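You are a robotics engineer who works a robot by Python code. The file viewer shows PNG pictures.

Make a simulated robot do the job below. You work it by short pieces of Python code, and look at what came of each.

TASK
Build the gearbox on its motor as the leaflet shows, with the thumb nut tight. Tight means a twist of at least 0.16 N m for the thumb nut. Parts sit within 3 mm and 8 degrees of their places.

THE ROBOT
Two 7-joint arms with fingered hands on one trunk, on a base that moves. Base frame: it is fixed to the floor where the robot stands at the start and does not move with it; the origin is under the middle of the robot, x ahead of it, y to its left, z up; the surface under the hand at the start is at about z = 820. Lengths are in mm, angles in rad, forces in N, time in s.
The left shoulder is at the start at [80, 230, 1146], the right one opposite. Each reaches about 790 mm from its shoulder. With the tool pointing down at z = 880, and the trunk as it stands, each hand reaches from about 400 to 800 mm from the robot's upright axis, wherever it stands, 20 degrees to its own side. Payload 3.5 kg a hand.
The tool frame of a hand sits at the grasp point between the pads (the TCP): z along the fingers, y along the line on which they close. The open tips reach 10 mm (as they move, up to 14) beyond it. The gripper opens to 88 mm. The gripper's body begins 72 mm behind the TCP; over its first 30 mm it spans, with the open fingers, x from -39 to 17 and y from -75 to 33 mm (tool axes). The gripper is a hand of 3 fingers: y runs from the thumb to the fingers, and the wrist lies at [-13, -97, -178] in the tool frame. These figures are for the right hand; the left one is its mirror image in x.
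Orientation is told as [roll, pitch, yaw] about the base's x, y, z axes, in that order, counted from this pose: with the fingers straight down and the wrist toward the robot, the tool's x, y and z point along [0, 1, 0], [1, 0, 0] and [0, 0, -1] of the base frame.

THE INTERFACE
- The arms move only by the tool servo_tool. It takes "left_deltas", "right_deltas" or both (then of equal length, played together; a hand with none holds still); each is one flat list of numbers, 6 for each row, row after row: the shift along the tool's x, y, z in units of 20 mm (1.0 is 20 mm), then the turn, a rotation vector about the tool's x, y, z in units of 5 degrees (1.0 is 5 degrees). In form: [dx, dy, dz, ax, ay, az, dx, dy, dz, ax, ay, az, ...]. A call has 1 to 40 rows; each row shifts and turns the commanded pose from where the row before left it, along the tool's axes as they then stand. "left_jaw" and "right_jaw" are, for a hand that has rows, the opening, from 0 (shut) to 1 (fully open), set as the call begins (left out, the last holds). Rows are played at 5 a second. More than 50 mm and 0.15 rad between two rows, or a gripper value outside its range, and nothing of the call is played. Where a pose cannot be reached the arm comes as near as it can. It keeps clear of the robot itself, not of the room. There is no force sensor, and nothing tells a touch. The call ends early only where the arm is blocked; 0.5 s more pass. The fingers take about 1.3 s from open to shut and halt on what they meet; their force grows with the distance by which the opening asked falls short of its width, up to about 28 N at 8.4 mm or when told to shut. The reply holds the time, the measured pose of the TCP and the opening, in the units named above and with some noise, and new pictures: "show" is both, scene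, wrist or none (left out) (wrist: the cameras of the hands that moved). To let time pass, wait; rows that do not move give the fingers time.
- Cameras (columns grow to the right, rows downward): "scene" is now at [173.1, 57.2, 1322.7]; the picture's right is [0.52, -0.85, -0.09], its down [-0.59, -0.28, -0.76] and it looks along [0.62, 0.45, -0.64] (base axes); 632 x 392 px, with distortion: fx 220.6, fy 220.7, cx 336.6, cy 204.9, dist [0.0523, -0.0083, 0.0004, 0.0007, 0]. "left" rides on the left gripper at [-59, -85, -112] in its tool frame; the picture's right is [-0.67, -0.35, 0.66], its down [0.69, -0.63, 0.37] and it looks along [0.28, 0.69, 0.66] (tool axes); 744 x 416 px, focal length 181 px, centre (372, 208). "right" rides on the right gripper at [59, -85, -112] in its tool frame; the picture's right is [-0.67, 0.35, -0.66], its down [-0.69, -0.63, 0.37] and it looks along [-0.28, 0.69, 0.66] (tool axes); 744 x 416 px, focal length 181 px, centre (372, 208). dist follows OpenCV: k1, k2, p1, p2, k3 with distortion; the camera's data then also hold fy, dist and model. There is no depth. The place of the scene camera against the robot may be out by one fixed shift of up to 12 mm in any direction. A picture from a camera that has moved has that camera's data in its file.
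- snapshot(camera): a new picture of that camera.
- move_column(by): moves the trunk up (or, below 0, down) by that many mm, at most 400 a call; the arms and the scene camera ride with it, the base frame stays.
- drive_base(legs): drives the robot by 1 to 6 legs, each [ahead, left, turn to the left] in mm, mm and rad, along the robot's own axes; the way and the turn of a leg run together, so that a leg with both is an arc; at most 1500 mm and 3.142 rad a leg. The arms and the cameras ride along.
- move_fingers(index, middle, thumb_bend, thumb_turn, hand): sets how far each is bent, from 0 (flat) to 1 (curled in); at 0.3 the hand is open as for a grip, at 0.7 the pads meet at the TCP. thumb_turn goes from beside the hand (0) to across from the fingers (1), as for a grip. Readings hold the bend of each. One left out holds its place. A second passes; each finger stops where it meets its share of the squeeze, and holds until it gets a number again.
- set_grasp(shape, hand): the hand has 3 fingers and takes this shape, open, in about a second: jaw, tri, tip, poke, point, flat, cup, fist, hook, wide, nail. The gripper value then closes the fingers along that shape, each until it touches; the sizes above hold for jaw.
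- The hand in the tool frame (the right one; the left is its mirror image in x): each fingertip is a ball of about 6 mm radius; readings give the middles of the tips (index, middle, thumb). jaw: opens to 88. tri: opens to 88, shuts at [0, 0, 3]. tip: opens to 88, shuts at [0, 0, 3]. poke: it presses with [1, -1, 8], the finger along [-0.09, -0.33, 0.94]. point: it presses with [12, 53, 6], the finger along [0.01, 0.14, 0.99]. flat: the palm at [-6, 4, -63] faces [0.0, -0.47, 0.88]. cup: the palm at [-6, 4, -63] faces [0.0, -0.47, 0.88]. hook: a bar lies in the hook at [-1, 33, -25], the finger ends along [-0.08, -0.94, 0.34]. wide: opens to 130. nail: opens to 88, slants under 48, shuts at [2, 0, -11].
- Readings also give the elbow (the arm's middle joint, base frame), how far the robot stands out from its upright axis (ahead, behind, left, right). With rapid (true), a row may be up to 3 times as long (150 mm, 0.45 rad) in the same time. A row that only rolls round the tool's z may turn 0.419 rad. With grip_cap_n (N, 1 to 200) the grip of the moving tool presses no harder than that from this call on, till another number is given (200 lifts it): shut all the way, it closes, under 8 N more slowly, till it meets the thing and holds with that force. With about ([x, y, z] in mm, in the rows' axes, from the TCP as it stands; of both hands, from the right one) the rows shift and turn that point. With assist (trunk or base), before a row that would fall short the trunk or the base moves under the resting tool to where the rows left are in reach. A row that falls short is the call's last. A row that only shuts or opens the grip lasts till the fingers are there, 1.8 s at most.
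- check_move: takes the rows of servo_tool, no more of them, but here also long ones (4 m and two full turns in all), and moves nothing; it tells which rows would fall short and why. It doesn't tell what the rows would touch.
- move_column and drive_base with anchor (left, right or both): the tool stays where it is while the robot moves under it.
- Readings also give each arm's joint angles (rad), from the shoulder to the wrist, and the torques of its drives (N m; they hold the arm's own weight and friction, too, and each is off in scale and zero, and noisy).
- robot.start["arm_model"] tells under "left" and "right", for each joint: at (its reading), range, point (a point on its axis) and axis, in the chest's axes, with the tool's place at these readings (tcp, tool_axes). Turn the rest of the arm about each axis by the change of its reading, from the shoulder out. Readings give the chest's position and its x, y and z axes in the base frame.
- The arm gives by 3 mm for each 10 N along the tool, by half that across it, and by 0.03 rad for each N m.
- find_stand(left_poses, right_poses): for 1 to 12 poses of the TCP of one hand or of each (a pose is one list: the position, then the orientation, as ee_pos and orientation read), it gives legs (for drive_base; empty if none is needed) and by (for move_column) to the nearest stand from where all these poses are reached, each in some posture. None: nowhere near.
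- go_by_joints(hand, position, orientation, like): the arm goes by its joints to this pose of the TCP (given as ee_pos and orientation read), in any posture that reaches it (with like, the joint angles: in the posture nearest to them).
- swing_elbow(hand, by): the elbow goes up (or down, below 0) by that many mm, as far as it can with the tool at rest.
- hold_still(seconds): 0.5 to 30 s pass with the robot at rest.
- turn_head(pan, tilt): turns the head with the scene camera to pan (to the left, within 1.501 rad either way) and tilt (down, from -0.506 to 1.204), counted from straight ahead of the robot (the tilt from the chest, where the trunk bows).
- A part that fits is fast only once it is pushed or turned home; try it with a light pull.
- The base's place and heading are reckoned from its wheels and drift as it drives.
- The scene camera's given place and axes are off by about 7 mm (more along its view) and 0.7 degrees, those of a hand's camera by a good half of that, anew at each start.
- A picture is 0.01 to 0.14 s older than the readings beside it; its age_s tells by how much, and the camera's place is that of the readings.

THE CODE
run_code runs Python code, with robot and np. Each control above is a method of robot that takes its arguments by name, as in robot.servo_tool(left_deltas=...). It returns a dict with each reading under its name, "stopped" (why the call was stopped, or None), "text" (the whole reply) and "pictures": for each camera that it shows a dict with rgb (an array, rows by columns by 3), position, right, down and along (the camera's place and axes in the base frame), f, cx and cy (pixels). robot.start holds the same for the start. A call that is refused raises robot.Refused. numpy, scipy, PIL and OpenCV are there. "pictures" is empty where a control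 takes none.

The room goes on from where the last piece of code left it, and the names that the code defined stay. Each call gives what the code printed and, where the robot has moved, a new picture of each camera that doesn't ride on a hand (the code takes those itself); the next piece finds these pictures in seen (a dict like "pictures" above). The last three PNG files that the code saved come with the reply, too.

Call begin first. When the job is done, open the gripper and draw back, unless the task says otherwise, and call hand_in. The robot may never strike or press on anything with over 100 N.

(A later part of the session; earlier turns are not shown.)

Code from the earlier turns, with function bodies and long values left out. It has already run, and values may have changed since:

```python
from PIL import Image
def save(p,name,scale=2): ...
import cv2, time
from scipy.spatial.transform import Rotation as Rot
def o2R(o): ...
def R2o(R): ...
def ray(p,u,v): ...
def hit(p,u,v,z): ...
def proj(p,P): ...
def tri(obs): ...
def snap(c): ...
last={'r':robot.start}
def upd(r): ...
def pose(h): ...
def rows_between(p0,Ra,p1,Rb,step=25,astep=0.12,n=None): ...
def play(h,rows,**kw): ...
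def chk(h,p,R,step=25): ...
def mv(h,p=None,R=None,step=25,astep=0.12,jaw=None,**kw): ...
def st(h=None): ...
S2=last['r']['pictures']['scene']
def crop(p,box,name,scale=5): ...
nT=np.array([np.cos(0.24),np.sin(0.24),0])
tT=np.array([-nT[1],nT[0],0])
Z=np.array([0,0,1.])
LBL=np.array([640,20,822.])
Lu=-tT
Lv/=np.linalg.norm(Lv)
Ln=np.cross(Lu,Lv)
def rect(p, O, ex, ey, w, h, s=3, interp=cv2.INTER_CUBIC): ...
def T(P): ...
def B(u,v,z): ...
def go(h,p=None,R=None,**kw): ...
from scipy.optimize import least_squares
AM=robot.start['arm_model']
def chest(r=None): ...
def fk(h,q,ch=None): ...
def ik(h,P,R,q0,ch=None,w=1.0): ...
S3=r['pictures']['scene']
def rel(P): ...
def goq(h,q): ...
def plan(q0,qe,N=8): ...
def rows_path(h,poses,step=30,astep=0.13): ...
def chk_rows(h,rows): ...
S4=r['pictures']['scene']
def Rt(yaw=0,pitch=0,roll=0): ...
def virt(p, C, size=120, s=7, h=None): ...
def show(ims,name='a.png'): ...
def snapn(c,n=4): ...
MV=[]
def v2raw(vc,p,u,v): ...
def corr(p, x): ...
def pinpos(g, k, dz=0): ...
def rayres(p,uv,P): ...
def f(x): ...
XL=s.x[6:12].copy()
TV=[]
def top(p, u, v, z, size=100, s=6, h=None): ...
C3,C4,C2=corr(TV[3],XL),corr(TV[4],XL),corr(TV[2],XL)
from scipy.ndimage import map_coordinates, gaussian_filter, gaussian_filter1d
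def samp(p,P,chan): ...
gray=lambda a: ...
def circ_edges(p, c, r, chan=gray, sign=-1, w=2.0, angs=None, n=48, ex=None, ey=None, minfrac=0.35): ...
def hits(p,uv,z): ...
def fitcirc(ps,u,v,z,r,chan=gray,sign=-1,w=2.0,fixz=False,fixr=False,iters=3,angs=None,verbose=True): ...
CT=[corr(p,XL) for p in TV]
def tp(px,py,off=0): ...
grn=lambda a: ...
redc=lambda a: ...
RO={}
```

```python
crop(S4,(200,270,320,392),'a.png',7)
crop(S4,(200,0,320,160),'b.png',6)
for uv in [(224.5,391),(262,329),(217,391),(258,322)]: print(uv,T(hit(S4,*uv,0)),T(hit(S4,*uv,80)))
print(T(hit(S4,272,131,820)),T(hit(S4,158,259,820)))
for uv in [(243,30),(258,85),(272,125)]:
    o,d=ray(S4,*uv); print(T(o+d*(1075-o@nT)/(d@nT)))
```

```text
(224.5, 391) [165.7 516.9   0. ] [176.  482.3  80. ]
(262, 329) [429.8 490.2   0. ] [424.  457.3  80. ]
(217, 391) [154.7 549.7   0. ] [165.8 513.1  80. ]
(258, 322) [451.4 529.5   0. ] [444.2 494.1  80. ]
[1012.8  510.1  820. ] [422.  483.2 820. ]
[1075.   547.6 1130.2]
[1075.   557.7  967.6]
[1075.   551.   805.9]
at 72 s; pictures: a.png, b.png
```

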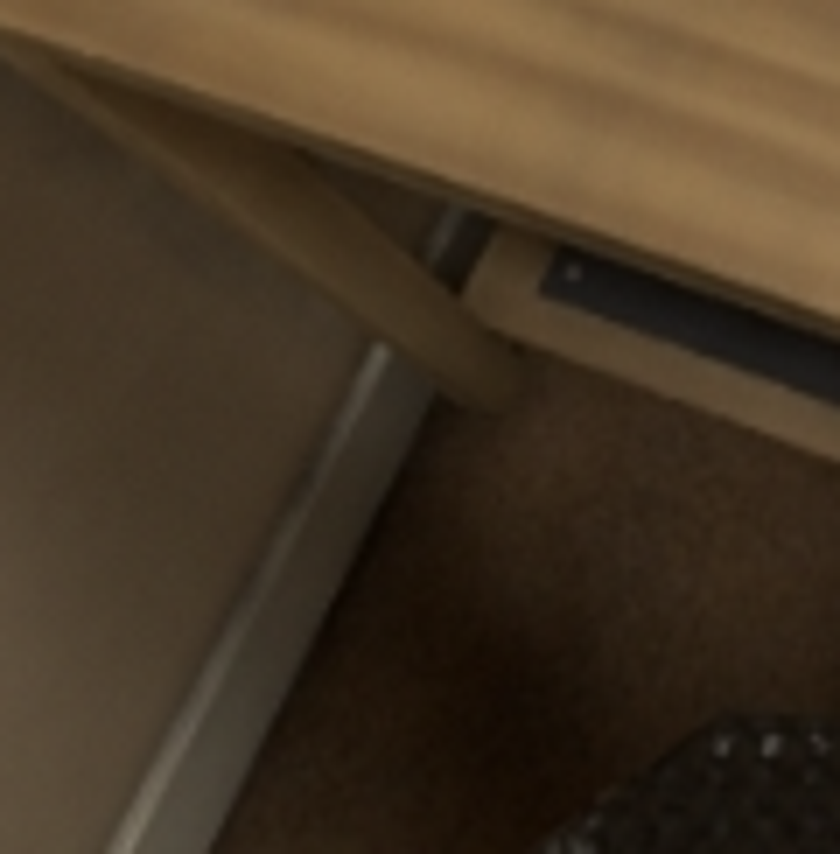

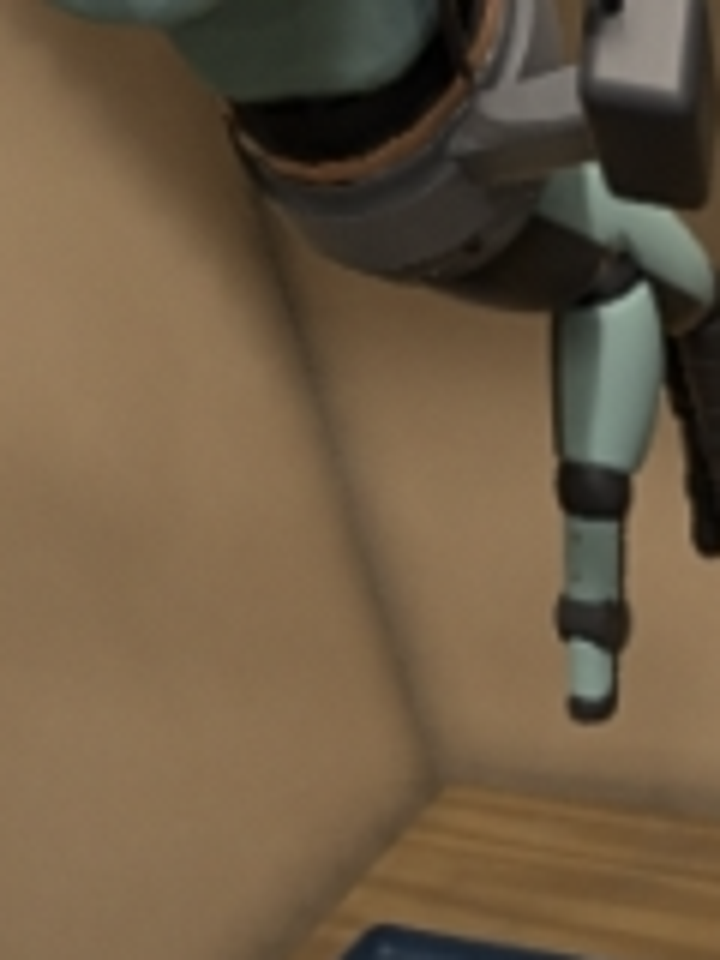

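```python
X_,e=tri([(S3,243,80),(S2,500,223)]); print('cage bottom',T(X_),e)
X_,e=tri([(S3,238,112),(S2,458,240)]); print('fan foot',T(X_),e)
print('right elbow',T(last['r']['right_elbow']))
go('left',B(760,250,980),Rt())
go('right',B(560,-170,1040),Rt()); print('right elbow',T(last['r']['right_elbow']))
r=upd(robot.drive_base(legs=[[0,-50,0]])); print(r['robot x, y, heading'],T(r['left_elbow']),T(r['right_elbow']),r['stands out'])
r=upd(robot.turn_head(pan=-0.9,tilt=0.5)); S5=r['pictures']['scene']; save(S5,'a.png',2)
r=upd(robot.turn_head(pan=0.4,tilt=0.7))
```

```text
cage bottom [ 306.2 -566.8 1032.8] [10.7, 10.7]
fan foot [ 428.8 -743.8  805.7] [2.0, 2.0]
right elbow [ 376.6 -521.6 1313.8]
right elbow [ 435.  -444.4 1338.3]
[187.2, -92.8, 0.239] [ 408.2  345.  1211.8] [ 433.8 -492.6 1338.6] [648.0, 255.0, 548.0, 433.0]
at 81 s; pictures: scene, a.png
```

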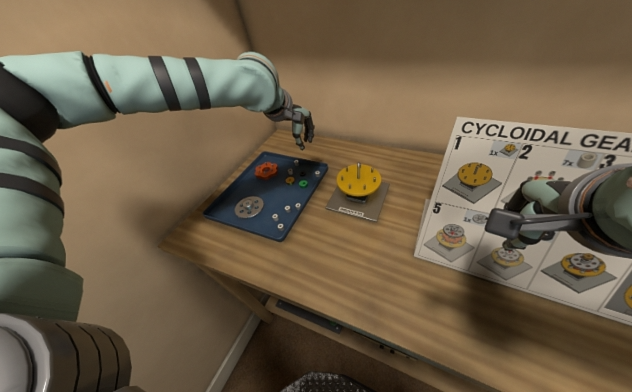

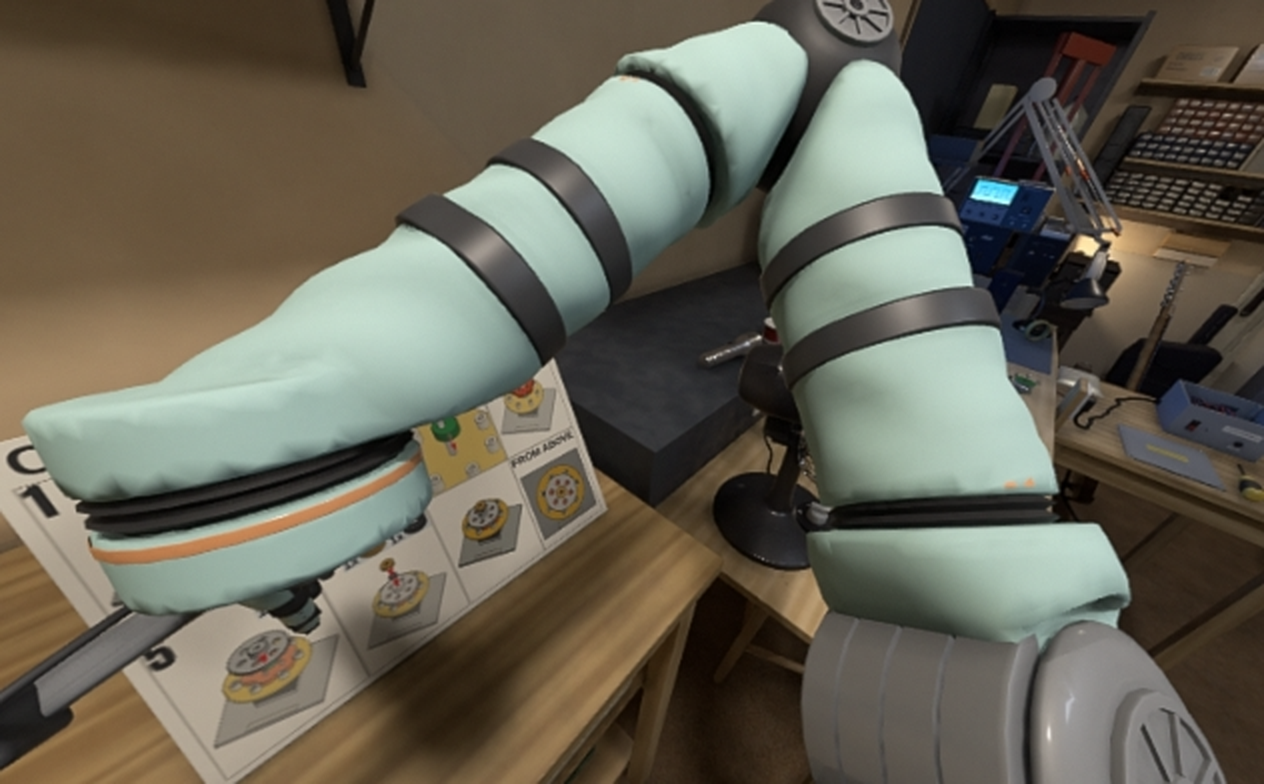

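```python
TW=[]
plan_=[(700,260,890,0,0,0),(660,230,885,0.7,0,0),(660,270,890,1.3,0,0),(740,270,885,1.0,0,0),(700,270,900,0.3,-0.35,0),(700,270,900,0.3,0.25,0),(690,260,900,0,0,0.3),(690,260,900,0,0,-0.3),(690,240,890,-0.7,0,0),(680,230,890,-1.2,0,0),(810,280,890,-0.5,0,0),(830,290,890,0.3,0,0)]
for (u,v,z,yaw,pi_,ro) in plan_:
    try: go('left',B(u,v,z),Rt(yaw,pi_,ro))
    except RuntimeError: continue
    upd(robot.hold_still(seconds=0.5))
    p=snapn('left'); TW.append(p); print(T(pose('left')[0]),T(last['r']['left_elbow']),last['r']['left_joint angles'],last['r']['chest position'])
ims=[top(corr(p,XL),700,260,839,200,1.4,320) for p in TW]
Image.fromarray(np.vstack([np.hstack(ims[:6]),np.hstack((ims[6:]+[ims[0]*0]*6)[:6])])).save('a.png')
```

```text
[699.6 258.2 890.3] [ 363.5  376.  1190.8] [1.536, 1.607, -1.689, 1.855, 1.337, -0.721, 1.075] [209.7, -83.5, 1122.1]
[661.1 230.8 886.2] [ 391.2  359.5 1187.9] [1.592, 1.497, -1.709, 2.086, 1.297, -1.464, 2.3] [209.6, -83.8, 1122.6]
[660.5 267.  886.3] [ 417.   342.9 1189. ] [1.653, 1.398, -1.754, 1.897, 1.679, -1.798, 2.806] [209.7, -83.7, 1122.6]
[740.5 273.3 886.6] [ 441.7  326.1 1174.6] [1.587, 1.281, -1.677, 1.613, 1.491, -1.529, 2.307] [208.8, -82.6, 1126.0]
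[698.4 267.2 898.8] [ 345.7  383.2 1181.2] [1.388, 1.628, -1.651, 2.079, 0.56, -1.03, 2.1] [207.3, -84.0, 1126.9]
[699.  272.4 901.4] [ 394.   355.1 1202.4] [1.653, 1.489, -1.749, 1.663, 1.742, -1.073, 1.208] [207.4, -83.6, 1128.1]
[691.5 260.1 899.5] [ 375.4  365.7 1200.9] [1.614, 1.538, -1.751, 1.963, 1.138, -1.084, 1.353] [207.2, -83.7, 1128.1]
[689.3 259.9 898.2] [ 338.1  384.4 1194.4] [1.47, 1.67, -1.691, 1.761, 1.909, -0.459, 0.518] [207.1, -83.4, 1128.1]
[690.9 239.4 891.2] [ 363.4  377.8 1178.2] [1.349, 1.566, -1.501, 1.656, 2.267, -0.682, -0.412] [206.3, -83.7, 1131.2]
[679.4 229.  890.4] [ 381.7  370.4 1153.1] [1.246, 1.464, -1.325, 1.473, 2.628, -1.112, -0.929] [206.6, -83.6, 1131.2]
[809.8 279.9 887.5] [ 443.9  324.1 1131.9] [1.398, 1.225, -1.421, 1.005, 2.381, -0.899, -0.4] [210.6, -82.8, 1122.7]
[830.3 291.3 892.1] [ 467.5  293.2 1193.9] [1.796, 1.169, -2.073, 1.197, 1.705, -0.656, 1.061] [211.0, -82.5, 1120.2]
at 107 s; pictures: scene, a.png
```

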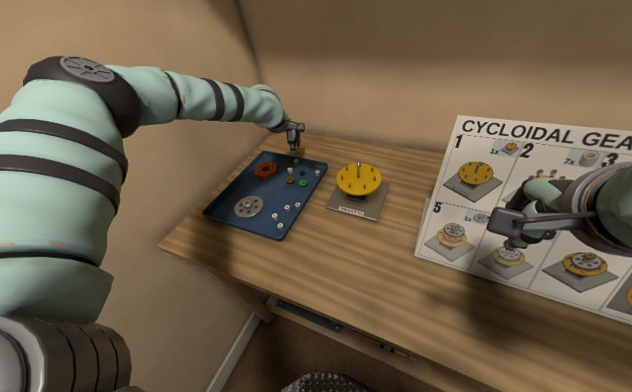

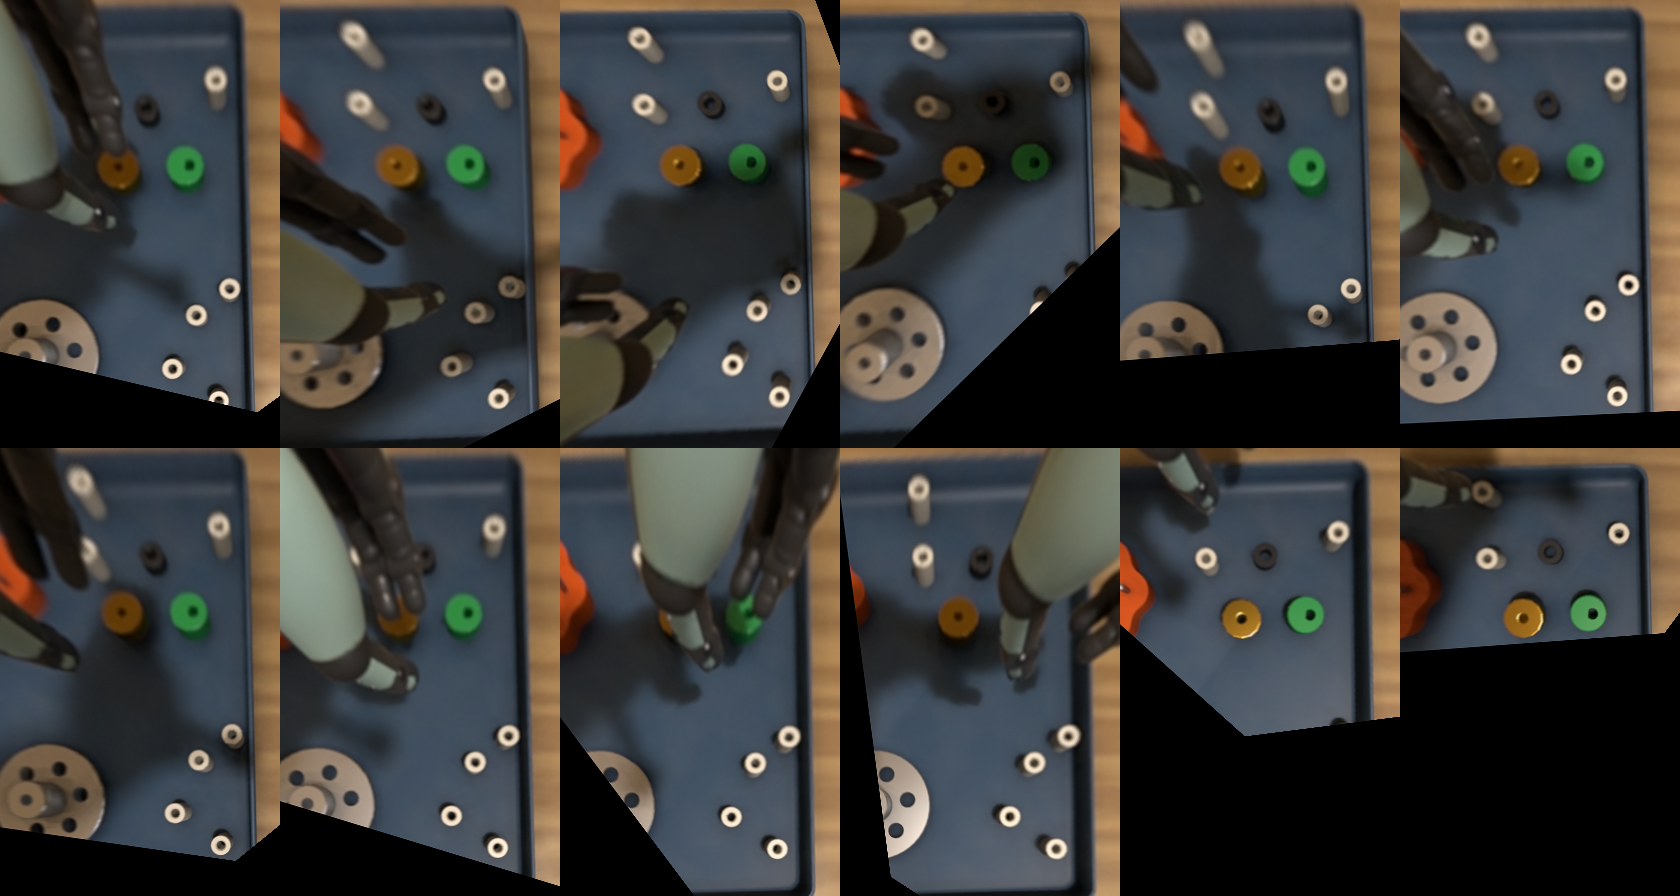

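```python
def ringfind(p,u,v,z,search=6,ro=7.1,ri=3.1,s=4,chan=gray):
    size=2*(search+ro+3)
    im=chan(top(p,u,v,z,size,s).astype(np.float32)).astype(np.float32)
    n=int(2*(ro+3)*s)|1; yy,xx=np.mgrid[:n,:n]-(n-1)/2; rr=np.hypot(xx,yy)/s
    tpl=gaussian_filter(((rr<ro)&(rr>ri)).astype(np.float32),s*0.7)
    m=cv2.matchTemplate(im,tpl,cv2.TM_CCOEFF_NORMED); _,mx,_,(x,y)=cv2.minMaxLoc(m)
    return u+size/2-(y+(n-1)/2+.5)/s, v+size/2-(x+(n-1)/2+.5)/s, mx
names=list(RO); FO=[]
for i,p in enumerate(TW):
    c=corr(p,XL); row=[]
    for j,k in enumerate(names):
        uv=proj(c,B(RO[k][0],RO[k][1],839))
        if not(12<uv[0]<732 and 12<uv[1]<404): continue
        u,v,mx=ringfind(c,RO[k][0],RO[k][1],839)
        if mx<0.75: continue
        x=fitcirc([c],u,v,839,3.0,sign=1,w=1.2,fixz=True,verbose=False)
        x2=fitcirc([c],u,v,839,7.3,sign=-1,w=1.2,fixz=True,verbose=False)
        if np.hypot(*(x[:2]-x2[:2]))>0.7: continue
        FO.append((i,j,proj(c,B((x[0]+x2[0])/2,(x[1]+x2[1])/2,839)))); row.append(k)
    print(i,row)
def f(x,pv=False):
    cs=[corr(p,x[:6]) for p in TW]; res=[]
    for i,j,uv in FO:
        P=B(x[7+2*j],x[8+2*j],x[6])
        if pv: P=P+x[21+3*i:24+3*i]
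        res+=list(rayres(cs[i],uv,P))
    return np.r_[res,x[:3]/0.007*0.2,x[3:6]/3*0.2,x[21:]*0.3]
x0=np.r_[XL,839,np.array([RO[k][:2] for k in names]).ravel()]
s=least_squares(f,x0,loss='soft_l1',f_scale=0.5); x=s.x
print(x[:3]*57.3,x[3:6],x[6],x[7:].reshape(-1,2),np.sqrt(np.mean(s.fun[:-6]**2)))
rr=s.fun[:-6].reshape(-1,2)
for i in range(len(TW)):
    idx=[n for n,o in enumerate(FO) if o[0]==i]
    if idx: print(i,rr[idx].mean(0),rr[idx].std(0))
s2=least_squares(lambda x:f(x,True),np.r_[x,np.zeros(3*len(TW))],loss='soft_l1',f_scale=0.3); x2=s2.x
print(x2[:3]*57.3,x2[3:6],x2[6],np.sqrt(np.mean(s2.fun[:2*len(FO)]**2))); print(x2[21:].reshape(-1,3))
```

```text
0 ['r4', 'r5', 'r6']
1 ['r2', 'r3', 'r4', 'r5', 'r6', 'r7']
2 ['r1', 'r2', 'r3', 'r4', 'r5', 'r6', 'r7']
3 ['r2', 'r3']
4 ['r2', 'r3', 'r4', 'r5']
5 ['r1', 'r3', 'r4', 'r5', 'r6', 'r7']
6 ['r3', 'r4', 'r5', 'r6', 'r7']
7 ['r3', 'r4', 'r5', 'r6', 'r7']
8 ['r4', 'r5', 'r6', 'r7']
9 ['r2', 'r4', 'r5', 'r6', 'r7']
10 ['r2', 'r3']
11 ['r1', 'r2', 'r3']
[-0.35  0.53 -0.33] [-0.19 -1.86  6.86] 836.0985316477116 [[829.01 301.19]
 [782.38 298.66]
 [799.5  205.61]
 [654.97 197.68]
 [636.65 221.48]
 [598.89 238.79]
 [575.74 206.28]] 0.468056214910294
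0 [0.55 0.04] [0.22 0.59]
1 [0.13 0.05] [0.26 0.15]
2 [ 0.02 -0.2 ] [0.36 0.19]
3 [-1.03 -0.49] [0.11 0.21]
4 [0.21 0.48] [0.19 0.13]
5 [-0.42 -0.19] [0.53 0.2 ]
6 [-1.02  0.1 ] [0.36 0.75]
7 [-0.2   0.02] [0.21 0.3 ]
8 [-0.33 -0.01] [0.09 0.16]
9 [-0.22 -0.02] [0.06 0.16]
10 [0.2  0.15] [0.03 0.07]
11 [0.3  0.05] [0.15 0.36]
[-0.31  0.51 -0.27] [-0.3  -1.92  6.61] 836.4012481326287 0.06123683232963615
[[-0.85  0.14  0.35]
 [-0.15  0.32 -0.3 ]
 [ 0.2  -0.44  0.02]
 [ 0.7  -0.87 -0.12]
 [ 0.07  0.49  0.18]
 [ 0.26  0.72 -0.41]
 [ 1.4  -0.08 -0.08]
 [-0.31 -0.2  -0.03]
 [-0.21 -0.33 -0.15]
 [-0.08 -0.3  -0.19]
 [-0.06  0.28  0.24]
 [-0.53  0.21  0.53]]
at 107 s; pictures: none, as the robot has not moved
```

```python
XL=x2[:6].copy(); RO={k:np.r_[x2[7+2*j:9+2*j],x2[6]] for j,k in enumerate(names)}
def cam(h,n=4):
    p=snapn(h,n); q=corr(p,XL if h=='left' else XR); q['raw']=p; q['tips']=np.array(last['r'][h+'_fingertips']); return q
XR=np.zeros(6)
def draw(vc,pts=(),circles=(),lines=(),col=(255,0,0)):
    im=np.ascontiguousarray(vc['rgb'].copy())
    for P in pts:
        u,v=proj(vc,P); cv2.drawMarker(im,(int(round(u)),int(round(v))),col,cv2.MARKER_CROSS,9,1)
    for L_ in lines:
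        uv=proj(vc,np.array(L_)); cv2.polylines(im,[np.round(uv*8).astype(np.int32)],False,col,1,cv2.LINE_AA,3)
    for P,r in circles:
        u,v=proj(vc,P); rr=r*vc['f']/((P-vc['position'])@vc['along']); cv2.circle(im,(int(u*8),int(v*8)),int(rr*8),col,1,cv2.LINE_AA,3)
    q=dict(vc); q['rgb']=im; return q
def hc(c,r,ex=None,ey=None,n=60):
    a=np.linspace(0,2*np.pi,n); ex=nT if ex is None else ex; ey=tT if ey is None else ey
    return c+r*(np.cos(a)[:,None]*ex+np.sin(a)[:,None]*ey)
def tipsW(c): P,R=c['tcp']; return [P+R@t for t in c['tips']]
go('left',B(560,60,930),Rt())
ims=[]
for shape,jaw in [('jaw',0.9),('jaw',0.16),('tri',0.16),('tip',0.16),('nail',0.16),('nail',0.3)]:
    upd(robot.set_grasp(shape=shape,hand='left'))
    r=play('left',[[0]*6]*2,left_jaw=jaw); upd(robot.hold_still(seconds=1.0))
    c=cam('left'); print(shape,jaw,last['r']['left_gripper_width'],last['r']['left_fingertips'],last['r']['left_bend'])
    ims.append(draw(virt(c,c['tcp'][0],110 if jaw>.5 else 70,5 if jaw>.5 else 7.86),circles=[(t,6) for t in tipsW(c)]))
show(ims[:3],'a.png');show(ims[3:],'b.png')
```

```text
NOT MOVED left hand would fall short: row 15 (row 15: joint 4 at its end (1 is at the shoulder); short by 19.0 mm and 0.017 rad; another posture of the arm reaches the last pose; with assist the robot looks for a place from which the rows are in reach)
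left fingertips at the last pose, as now bent (base frame): [[547.0, 190.0, 928.0], [543.0, 204.0, 928.0], [512.0, 187.0, 928.0]]
Traceback (most recent call last):
  File "code34", line 19, in <module>
    go('left',B(560,60,930),Rt())
    ~~^^^^^^^^^^^^^^^^^^^^^^^^^^^
  File "code9", line 7, in go
    print('NOT MOVED',c); raise RuntimeError('unreachable')
                          ^^^^^^^^^^^^^^^^^^^^^^^^^^^^^^^^^
RuntimeError: unreachable
at 107 s; pictures: scene
```

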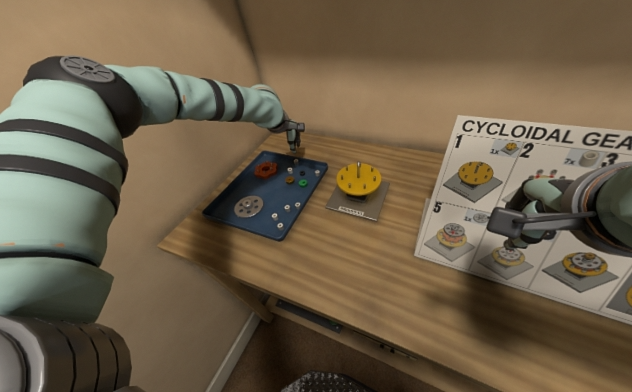

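```python
go('left',B(700,230,930),Rt()); go('left',B(630,110,930),Rt())
ims=[];FT=[]
for shape,jaw in [('jaw',0.9),('jaw',0.16),('tri',0.16),('tip',0.16),('nail',0.16),('nail',0.3)]:
    upd(robot.set_grasp(shape=shape,hand='left'))
    r=play('left',[[0]*6]*2,left_jaw=jaw); upd(robot.hold_still(seconds=1.0))
    c=cam('left'); FT.append(c); print(shape,jaw,last['r']['left_gripper_width'],last['r']['left_fingertips'],last['r']['left_bend'])
    ims.append(draw(virt(c,c['tcp'][0],110 if jaw>.5 else 70,5 if jaw>.5 else 7.86),circles=[(t,6) for t in tipsW(c)]))
show(ims[:3],'a.png');show(ims[3:],'b.png')
```

```text
jaw 0.9 78.6 [[-5.4, 45.4, 3.1], [9.4, 46.1, 3.1], [0.1, -45.7, 1.7]] [0.34, 0.34, 0.35, 0.97]
jaw 0.16 14.6 [[-5.7, 12.9, 3.1], [8.8, 13.7, 3.1], [-0.5, -14.0, 2.2]] [0.63, 0.64, 0.63, 1.0]
tri 0.16 13.9 [[-7.0, 13.0, 2.7], [6.6, 13.6, 3.0], [-0.1, -13.3, 2.2]] [0.63, 0.64, 0.63, 1.0]
tip 0.16 15.4 [[0.1, 12.0, 3.9], [7.4, -3.9, -40.3], [0.6, -14.2, 2.1]] [0.64, 0.93, 0.63, 1.0]
nail 0.16 13.4 [[-1.5, 13.5, -10.0], [6.3, -2.4, -41.4], [-2.4, -14.1, -11.8]] [0.72, 0.93, 0.5, 1.0]
nail 0.3 26.7 [[-1.0, 20.0, -10.3], [6.7, -2.9, -40.1], [-0.5, -20.1, -11.1]] [0.69, 0.93, 0.5, 1.0]
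at 132 s; pictures: scene, a.png, b.png
```

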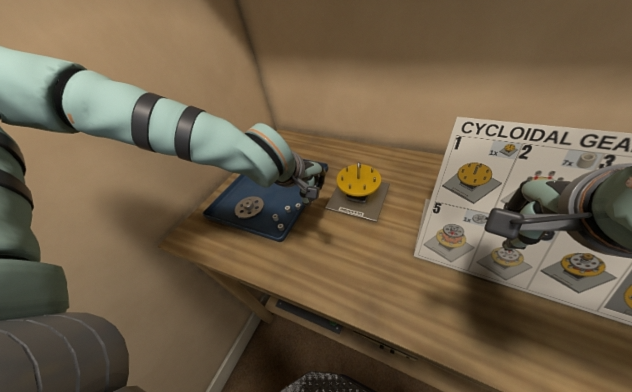

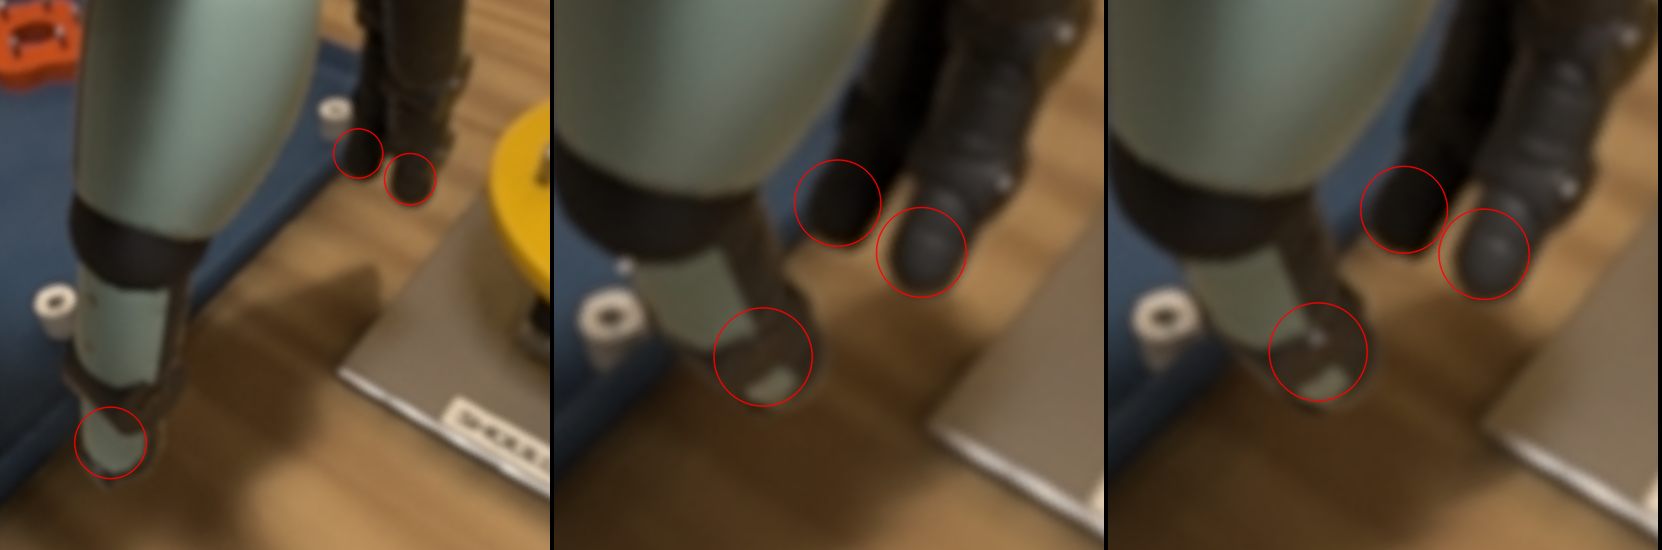

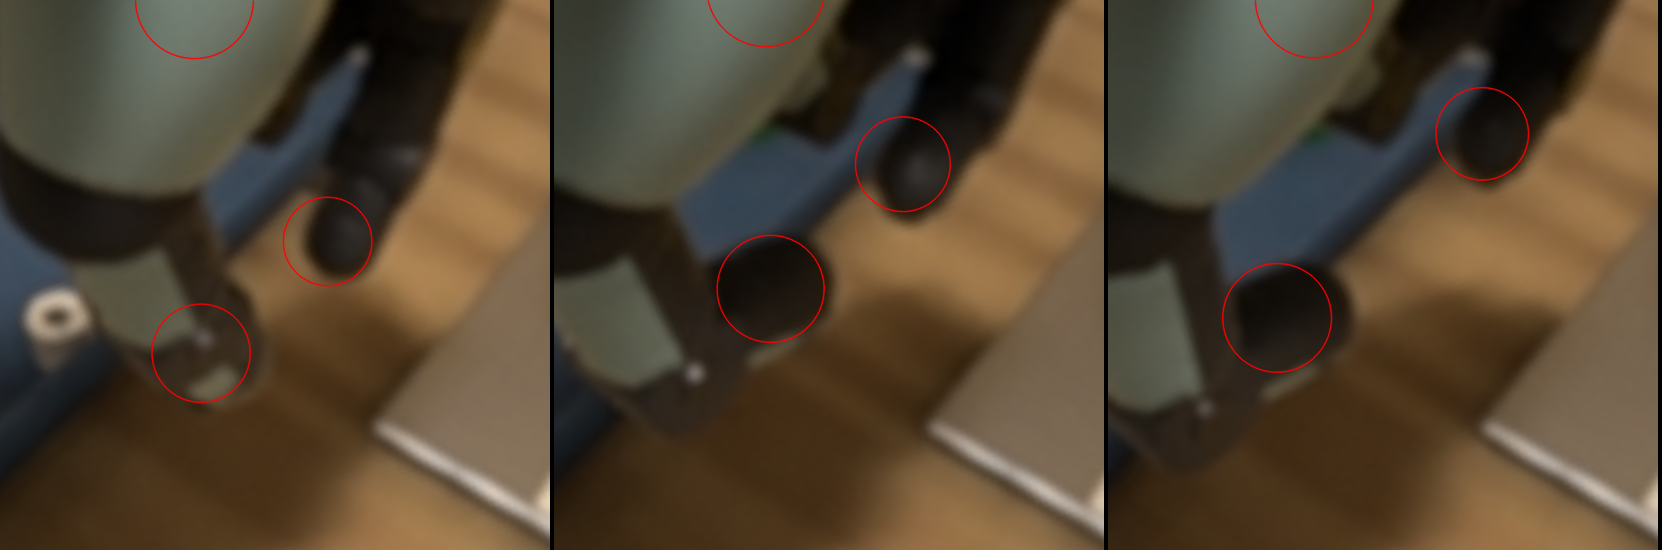

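```python
CR_pos=np.array([59,-85,-112.]); CR_A=np.array([[-0.67,0.35,-0.66],[-0.69,-0.63,0.37],[-0.28,0.69,0.66]]).T
U_,_,Vt_=np.linalg.svd(CR_A); CR_A=U_@Vt_
def handspheres(h,P,R):
    s=[((0,0,0),22),((0,10,-35),35),((-3,-15,-75),45),((-8,-55,-120),50),((-13,-97,-178),55),((59,-85,-112),35)]
    m=np.array([1,1,1.]) if h=='right' else np.array([-1,1,1.])
    return [(P+R@(np.array(c)*m),r) for c,r in s]
def leafdist(X):
    d=X-LBL; a,b,c=d@Lu,d@Lv,d@Ln
    return np.linalg.norm([a-np.clip(a,0,425),b-np.clip(b,0,297),max(c,0)])
MC=B(755,50,912)
lefts=[]
for yaw in (0,0.3,0.6):
    for a in range(7):
        for z in (905,975): lefts+=handspheres('left',B(755+44*np.cos(.25+a*.8976),50+44*np.sin(.25+a*.8976),z),Rt(yaw))
LC=np.array([c for c,r in lefts]); LR=np.array([r for c,r in lefts])
def obs_pose(cp,tg,xy,roll):
    d=tg-cp; d/=np.linalg.norm(d); dc=CR_A@np.array([xy[0],xy[1],1]); dc/=np.linalg.norm(dc)
    Ra=Rot.align_vectors([d,-Z],[dc,[0,0,1]],weights=[1e4,1])[0]
    R=(Rot.from_rotvec(d*roll)*Ra).as_matrix(); return cp-R@CR_pos,R
qr=np.array(last['r']['right_joint angles']); out=[]
for cp in [B(570,-35,965),B(585,-10,950),B(560,20,950),B(590,-60,950)]:
  for xy in [(-1.1,-0.4),(-1.1,0),(-0.9,-0.55),(-0.3,-0.65)]:
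    for roll in np.radians([-90,-60,-30,0,30,60]):
        P,R=obs_pose(cp,MC,xy,roll); sp=handspheres('right',P,R)
        cl=(min(leafdist(c)-r for c,r in sp),min((np.linalg.norm(LC-c,axis=1)-LR-r).min() for c,r in sp),min(c[2]-r-820 for c,r in sp))
        if min(cl)>15:
            q,e=ik('right',P,R,qr); out.append((min(cl),T(cp),xy,round(roll,2),np.round(cl),T(P),q,round(e),T(fk('right',q)[2][3])))
for o in sorted(out,key=lambda o:-o[0])[:16]: print(*o[1:])
```

```text
[560.  20. 950.] (-0.9, -0.55) 0.0 [24. 24. 28.] [655.8 -67.9 870.3] [ 2.08  0.02 -2.08  1.65 -2.8   1.93 -0.73] 0 [ 506.3 -223.3 1186.6]
[560.  20. 950.] (-1.1, -0.4) 0.0 [22. 27. 29.] [654.1 -70.1 870.8] [ 2.07 -0.04 -2.1   1.61 -2.82  2.04 -0.58] 0 [ 499.8 -209.2 1176.9]
[560.  20. 950.] (-1.1, 0) 0.0 [22. 27. 47.] [668.6 -68.  889. ] [ 2.11 -0.16 -2.23  1.53 -2.86  2.13 -0.39] 0 [ 480.9 -180.3 1171.1]
at 132 s; pictures: none, as the robot has not moved
```

```python
out=[]
lo_r,hi_r=np.array(AM['right']['range']).T
cands=[]
for cu in (500,530,560,590):
 for cv_ in (-110,-70,-30,10,50):
  for cz in (900,930,960):
   cp=B(cu,cv_,cz)
   for xy in [(-1.2,-0.5),(-1.2,0),(-1.2,0.5),(-0.7,-0.65),(-0.2,-0.65),(0.3,-0.65)]:
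    for roll in np.radians(np.arange(-120,121,20)):
        P,R=obs_pose(cp,MC,xy,roll); sp=handspheres('right',P,R)
        cl=(min(leafdist(c)-r for c,r in sp),min((np.linalg.norm(LC-c,axis=1)-LR-r).min() for c,r in sp),min(c[2]-r-820 for c,r in sp))
        if min(cl)>25:
            D=np.linalg.norm(cp-MC); res=D/181/np.sqrt(1+xy[0]**2+xy[1]**2)**1.5
            cands.append((res,cp,xy,roll,cl,P,R))
print(len(cands))
cands.sort(key=lambda c:c[0])
n=0
for res,cp,xy,roll,cl,P,R in cands[:120]:
    q,e=ik('right',P,R,qr,w=3)
    m=min((q-lo_r).min(),(hi_r-q).min())
    if e<1 and m>0.2:
        print(round(res,2),T(cp),xy,round(roll,2),np.round(cl),T(P),q,T(fk('right',q)[2][3])); n+=1
        if n>25:break
```

```text
113
0.53 [560.  50. 960.] (-1.2, -0.5) 0.0 [51. 31. 28.] [626.  -53.5 869.5] [ 2.12 -0.14 -2.04  1.46 -2.54  2.05 -0.61] [ 481.2 -181.9 1178.4]
0.61 [530.  50. 960.] (-1.2, -0.5) 0.0 [68. 52. 30.] [598.8 -53.5 871.6] [ 2.16 -0.17 -2.03  1.53 -2.53  2.11 -0.54] [ 471.6 -170.8 1183.5]
0.61 [ 590. -110.  930.] (-1.2, 0.5) 2.09 [47. 42. 43.] [585.3  40.3 904.8] [ 1.76  0.47 -1.83  1.9  -0.05 -0.48 -0.31] [ 545.3 -373.  1139.4]
0.69 [500.  10. 960.] (-1.2, -0.5) -0.35 [52. 42. 71.] [596.3 -98.3 912.5] [ 2.33 -0.14 -2.12  1.82 -2.61  2.16 -0.71] [ 456.7 -168.8 1230.4]
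0.78 [530.  50. 960.] (-0.7, -0.65) 0.0 [64. 28. 34.] [611.4 -47.9 876.1] [ 2.18 -0.06 -2.01  1.63 -2.56  1.93 -0.82] [ 485.4 -194.7 1204. ]
0.88 [500.  50. 960.] (-0.7, -0.65) 0.0 [82. 49. 36.] [583.4 -47.9 878.1] [ 2.22 -0.1  -1.99  1.69 -2.54  1.98 -0.76] [ 474.5 -181.8 1209.5]
0.94 [530.  50. 900.] (-0.2, -0.65) -0.35 [62. 26. 26.] [641.2 -49.2 867.8] [ 2.22 -0.19 -2.18  1.5  -2.58  1.85 -1.3 ] [ 464.4 -164.9 1193.8]
1.05 [500.  10. 900.] (0.3, -0.65) -0.7 [40. 26. 27.] [622.2 -75.8 869.1] [ 2.28 -0.09 -2.13  1.59 -2.38  1.64 -1.86] [ 470.9 -182.3 1222.4]
1.08 [500.  50. 960.] (-0.2, -0.65) 0.0 [84. 28. 29.] [594.6 -30.2 871.3] [ 2.17  0.03 -1.95  1.72 -2.57  1.73 -1.06] [ 496.5 -216.7 1214.5]
at 132 s; pictures: none, as the robot has not moved
```

```python
lefts=[]
for yaw in (-0.5,0,0.3):
    for a in range(7):
        for z in (905,975): lefts+=handspheres('left',B(755+44*np.cos(.25+a*.8976),50+44*np.sin(.25+a*.8976),z),Rt(yaw))
LC=np.array([c for c,r in lefts]); LR=np.array([r for c,r in lefts])
qs=np.array([1.76,0.47,-1.83,1.9,-0.05,-0.48,-0.31]); cands=[]
for cu in (590,605,620,635):
 for cv_ in (-120,-100,-80,-60):
  for cz in (925,940,955):
   cp=B(cu,cv_,cz)
   for xy in [(-1.2,0.5),(-1.2,0.25),(-1.2,0),(-1.2,-0.3)]:
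    for roll in np.radians(np.arange(90,200,15)):
        P,R=obs_pose(cp,MC,xy,roll); sp=handspheres('right',P,R)
        cl=(min(leafdist(c)-r for c,r in sp),min((np.linalg.norm(LC-c,axis=1)-LR-r).min() for c,r in sp),min(c[2]-r-820 for c,r in sp))
        if min(cl)>22:
            D=np.linalg.norm(cp-MC); res=D/181/np.sqrt(1+xy[0]**2+xy[1]**2)**1.5
            cands.append((res,cp,xy,roll,cl,P,R))
cands.sort(key=lambda c:c[0]); print(len(cands))
for res,cp,xy,roll,cl,P,R in cands[:24]:
    q,e=ik('right',P,R,qs,w=3)
    print(round(res,2),T(cp),xy,round(roll,2),np.round(cl),T(P),q,round(e),T(fk('right',q)[2][3]),'z',T(R[:,2]),'y',T(R[:,1]))
```

```text
129
0.45 [635. -60. 925.] (-1.2, -0.3) 2.62 [46. 25. 40.] [620.6  91.8 921.5] [ 1.56  0.33 -1.74  1.6  -0.7  -0.5  -0.31] 0 [ 537.7 -351.  1067.7] z [0.5 0.8 0.4] y [-0.2  0.5 -0.8]
0.48 [620. -60. 925.] (-1.2, -0.3) 2.62 [53. 26. 40.] [614.5  92.3 922. ] [ 1.59  0.31 -1.78  1.64 -0.54 -0.64 -0.34] 0 [ 538.6 -341.2 1075.2] z [0.5 0.8 0.4] y [-0.1  0.5 -0.8]
0.49 [635. -80. 925.] (-1.2, -0.3) 2.62 [29. 27. 40.] [608.   70.  922.1] [ 1.48  0.42 -1.68  1.67 -0.91 -0.38 -0.29] 0 [ 534.5 -384.1 1055. ] z [0.4 0.8 0.4] y [-0.2  0.5 -0.8]
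0.49 [620. -60. 925.] (-1.2, 0) 2.62 [53. 25. 41.] [623.1  92.  912.8] [ 1.66  0.3  -1.79  1.65 -0.28 -0.6  -0.37] 0 [ 541.  -333.1 1095. ] z [0.6 0.7 0.3] y [-0.3  0.5 -0.8]
0.5 [635. -80. 925.] (-1.2, 0) 2.62 [29. 25. 41.] [616.6  70.9 913. ] [ 1.56  0.42 -1.71  1.69 -0.51 -0.35 -0.44] 0 [ 539.9 -374.9 1077.7] z [0.5 0.8 0.3] y [-0.3  0.5 -0.8]
0.51 [605. -60. 925.] (-1.2, -0.3) 2.62 [61. 30. 40.] [607.3  92.4 922.4] [ 1.61  0.29 -1.8   1.68 -0.42 -0.76 -0.37] 0 [ 538.3 -333.7 1077.4] z [0.5 0.7 0.4] y [-0.1  0.5 -0.8]
0.52 [620. -80. 925.] (-1.2, -0.3) 2.62 [37. 31. 40.] [601.9  71.4 922.4] [ 1.55  0.4  -1.76  1.71 -0.71 -0.55 -0.32] 0 [ 538.6 -371.2 1070.6] z [0.4 0.8 0.4] y [-0.2  0.5 -0.8]
0.52 [605. -80. 925.] (-1.2, 0.5) 2.09 [47. 24. 39.] [609.   70.5 901.1] [ 1.77  0.36 -1.82  1.75 -0.   -0.49 -0.29] 0 [ 544.5 -341.2 1132.4] z [ 0.7  0.7 -0. ] y [-0.5  0.5 -0.7]
0.53 [605. -60. 925.] (-1.2, 0) 2.62 [61. 30. 41.] [615.9  91.6 913.3] [ 1.67  0.28 -1.8   1.69 -0.18 -0.72 -0.37] 0 [ 540.4 -326.1 1096.8] z [0.7 0.7 0.3] y [-0.2  0.5 -0.8]
0.53 [620. -80. 925.] (-1.2, 0) 2.62 [37. 31. 41.] [610.6  71.7 913.4] [ 1.61  0.39 -1.77  1.73 -0.41 -0.51 -0.39] 0 [ 542.  -363.5 1089.5] z [0.6 0.8 0.3] y [-0.3  0.5 -0.8]
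0.55 [590. -60. 925.] (-1.2, -0.3) 2.62 [71. 35. 40.] [599.1  92.2 922.8] [ 1.61  0.27 -1.81  1.71 -0.32 -0.86 -0.4 ] 0 [ 537.4 -327.6 1076.6] z [0.6 0.7 0.4] y [-0.1  0.6 -0.8]
0.55 [605. -80. 925.] (-1.2, -0.3) 2.62 [47. 36. 40.] [594.9  72.1 922.8] [ 1.58  0.37 -1.79  1.75 -0.57 -0.68 -0.36] 0 [ 539.7 -362.2 1075.7] z [0.5 0.8 0.4] y [-0.2  0.5 -0.8]
0.55 [590. -60. 940.] (-1.2, -0.3) 2.36 [75. 23. 26.] [596.8  86.9 899.6] [ 1.8   0.23 -1.95  1.74 -0.07 -0.85 -0.54] 0 [ 538.5 -301.1 1127.9] z [0.5 0.8 0.3] y [-0.   0.3 -0.9]
0.55 [590. -60. 940.] (-1.2, -0.3) 2.62 [75. 23. 54.] [598.7  92.  930.9] [ 1.68  0.28 -1.81  1.75 -0.2  -0.83 -0.41] 0 [ 540.7 -325.7 1100. ] z [0.6 0.7 0.3] y [-0.1  0.5 -0.8]
0.55 [590. -60. 925.] (-1.2, 0.25) 2.62 [71. 27. 48.] [612.   90.6 915.3] [ 1.7   0.28 -1.76  1.73  0.   -0.74 -0.28] 0 [ 541.  -323.9 1105.1] z [0.8 0.6 0.1] y [-0.3  0.6 -0.7]
0.55 [605. -80. 940.] (-1.2, -0.3) 2.36 [52. 23. 26.] [593.3  66.6 899.7] [ 1.77  0.34 -1.95  1.78 -0.31 -0.68 -0.54] 0 [ 543.9 -335.9 1126.8] z [0.4 0.9 0.3] y [-0.1  0.3 -0.9]
0.55 [605. -80. 940.] (-1.2, -0.3) 2.62 [52. 23. 54.] [594.6  71.9 930.9] [ 1.64  0.39 -1.79  1.79 -0.43 -0.64 -0.4 ] 0 [ 543.  -361.5 1097. ] z [0.5 0.8 0.3] y [-0.2  0.5 -0.8]
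0.55 [605. -80. 925.] (-1.2, 0.25) 2.62 [47. 29. 48.] [607.9  72.1 915.3] [ 1.66  0.39 -1.76  1.77 -0.17 -0.55 -0.32] 0 [ 543.7 -356.7 1104.2] z [0.7 0.7 0.1] y [-0.4  0.5 -0.7]
0.55 [590. -80. 925.] (-1.2, 0.5) 2.09 [58. 32. 39.] [601.1  70.2 901.5] [ 1.77  0.35 -1.82  1.79  0.06 -0.6  -0.28] 0 [ 544.  -336.3 1131.9] z [ 0.7  0.7 -0. ] y [-0.5  0.5 -0.7]
0.56 [590. -60. 940.] (-1.2, 0.25) 2.36 [75. 23. 29.] [610.4  83.9 893.8] [ 1.92  0.21 -1.94  1.72  0.26 -0.74 -0.38] 0 [ 533.6 -284.5 1161.4] z [0.7 0.7 0. ] y [-0.3  0.3 -0.9]
0.56 [605. -80. 940.] (-1.2, 0.25) 2.36 [52. 23. 29.] [607.1  65.3 893.8] [ 1.89  0.31 -1.95  1.77  0.06 -0.59 -0.4 ] 0 [ 540.2 -315.4 1163.2] z [0.6 0.8 0. ] y [-0.3  0.3 -0.9]
0.56 [ 620. -100.  925.] (-1.2, -0.3) 2.62 [24. 37. 40.] [591.2  49.7 922.9] [ 1.51  0.48 -1.74  1.78 -0.91 -0.47 -0.24] 0 [ 536.3 -398.9 1067.6] z [0.4 0.8 0.4] y [-0.2  0.5 -0.8]
0.56 [ 605. -100.  925.] (-1.2, 0.5) 2.09 [36. 31. 39.] [598.3  50.5 901.5] [ 1.74  0.45 -1.82  1.82 -0.1  -0.41 -0.33] 0 [ 545.4 -367.9 1130.3] z [ 0.6  0.8 -0. ] y [-0.5  0.4 -0.7]
0.56 [ 620. -100.  940.] (-1.2, -0.3) 2.36 [30. 25. 26.] [590.3  44.1 899.8] [ 1.69  0.46 -1.9   1.8  -0.6  -0.47 -0.54] 0 [ 544.5 -377.5 1115.2] z [0.3 0.9 0.3] y [-0.1  0.3 -0.9]
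at 132 s; pictures: none, as the robot has not moved
```

```python
upd(robot.set_grasp(shape='jaw',hand='left'))
go('left',B(690,230,930),Rt(),jaw=0.4)
OP,OR=obs_pose(B(603,-100,935),MC,(-1.2,0.2),2.4); print(T(OP),T(OR[:,2]))
st('right')
p0,Ra=pose('right')
for s_ in np.linspace(0,1,6):
    R=Ra@Rot.from_rotvec(Rot.from_matrix(Ra.T@OR).as_rotvec()*s_).as_matrix(); P=p0+(OP+Z*90-p0)*s_
    sp=handspheres('right',P,R); print(round(min(leafdist(c)-r for c,r in sp)),round(min(c[2]-r-820 for c,r in sp)))
print(chk('right',OP+Z*90,OR))
```

```text
[595.8  47.  895. ] [0.6 0.8 0.1]
right [597.0, -79.7, 1038.6] [-0.004, 0.002, 0.246] w 7.4 q [2.414, 1.072, -1.831, 2.402, -2.18, 1.41, -1.677] elb [541.8, -373.3, 1337.7]
122 197
103 186
89 175
87 156
75 134
77 118
every row is in reach
right fingertips at the last pose, as now bent (base frame): [[570.0, 191.0, 975.0], [558.0, 194.0, 981.0], [572.0, 186.0, 995.0]]
at 135 s; pictures: scene
```

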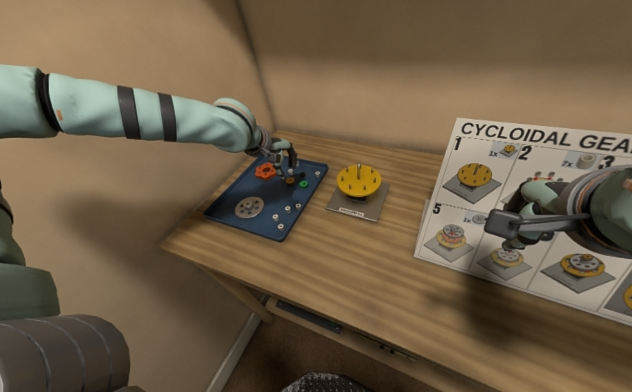

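```python
go('right',OP+Z*90,OR); st('right')
RV=[cam('right')]
go('right',OP+Z*40,OR); RV.append(cam('right'))
go('right',OP,OR); st('right'); RV.append(cam('right'))
save(RV[-1],'a.png')
show([virt(c,B(755,50,920),130,6,90) for c in (RV[0],RV[2])],'b.png')
show([virt(c,B(755,50,928),24,14,64) for c in RV],'c.png')
```

```text
right [570.0, 185.3, 986.4] [-1.775, 1.103, 2.581] w 7.4 q [1.307, 0.464, -1.148, 1.986, -2.7, 0.911, 0.922] elb [606.4, -274.3, 1025.7]
right [565.5, 186.9, 895.8] [-1.757, 1.101, 2.607] w 7.4 q [1.143, 0.417, -1.25, 1.869, -2.806, 0.744, 0.915] elb [579.1, -283.2, 970.6]
at 143 s; pictures: scene, a.png, b.png, c.png
```

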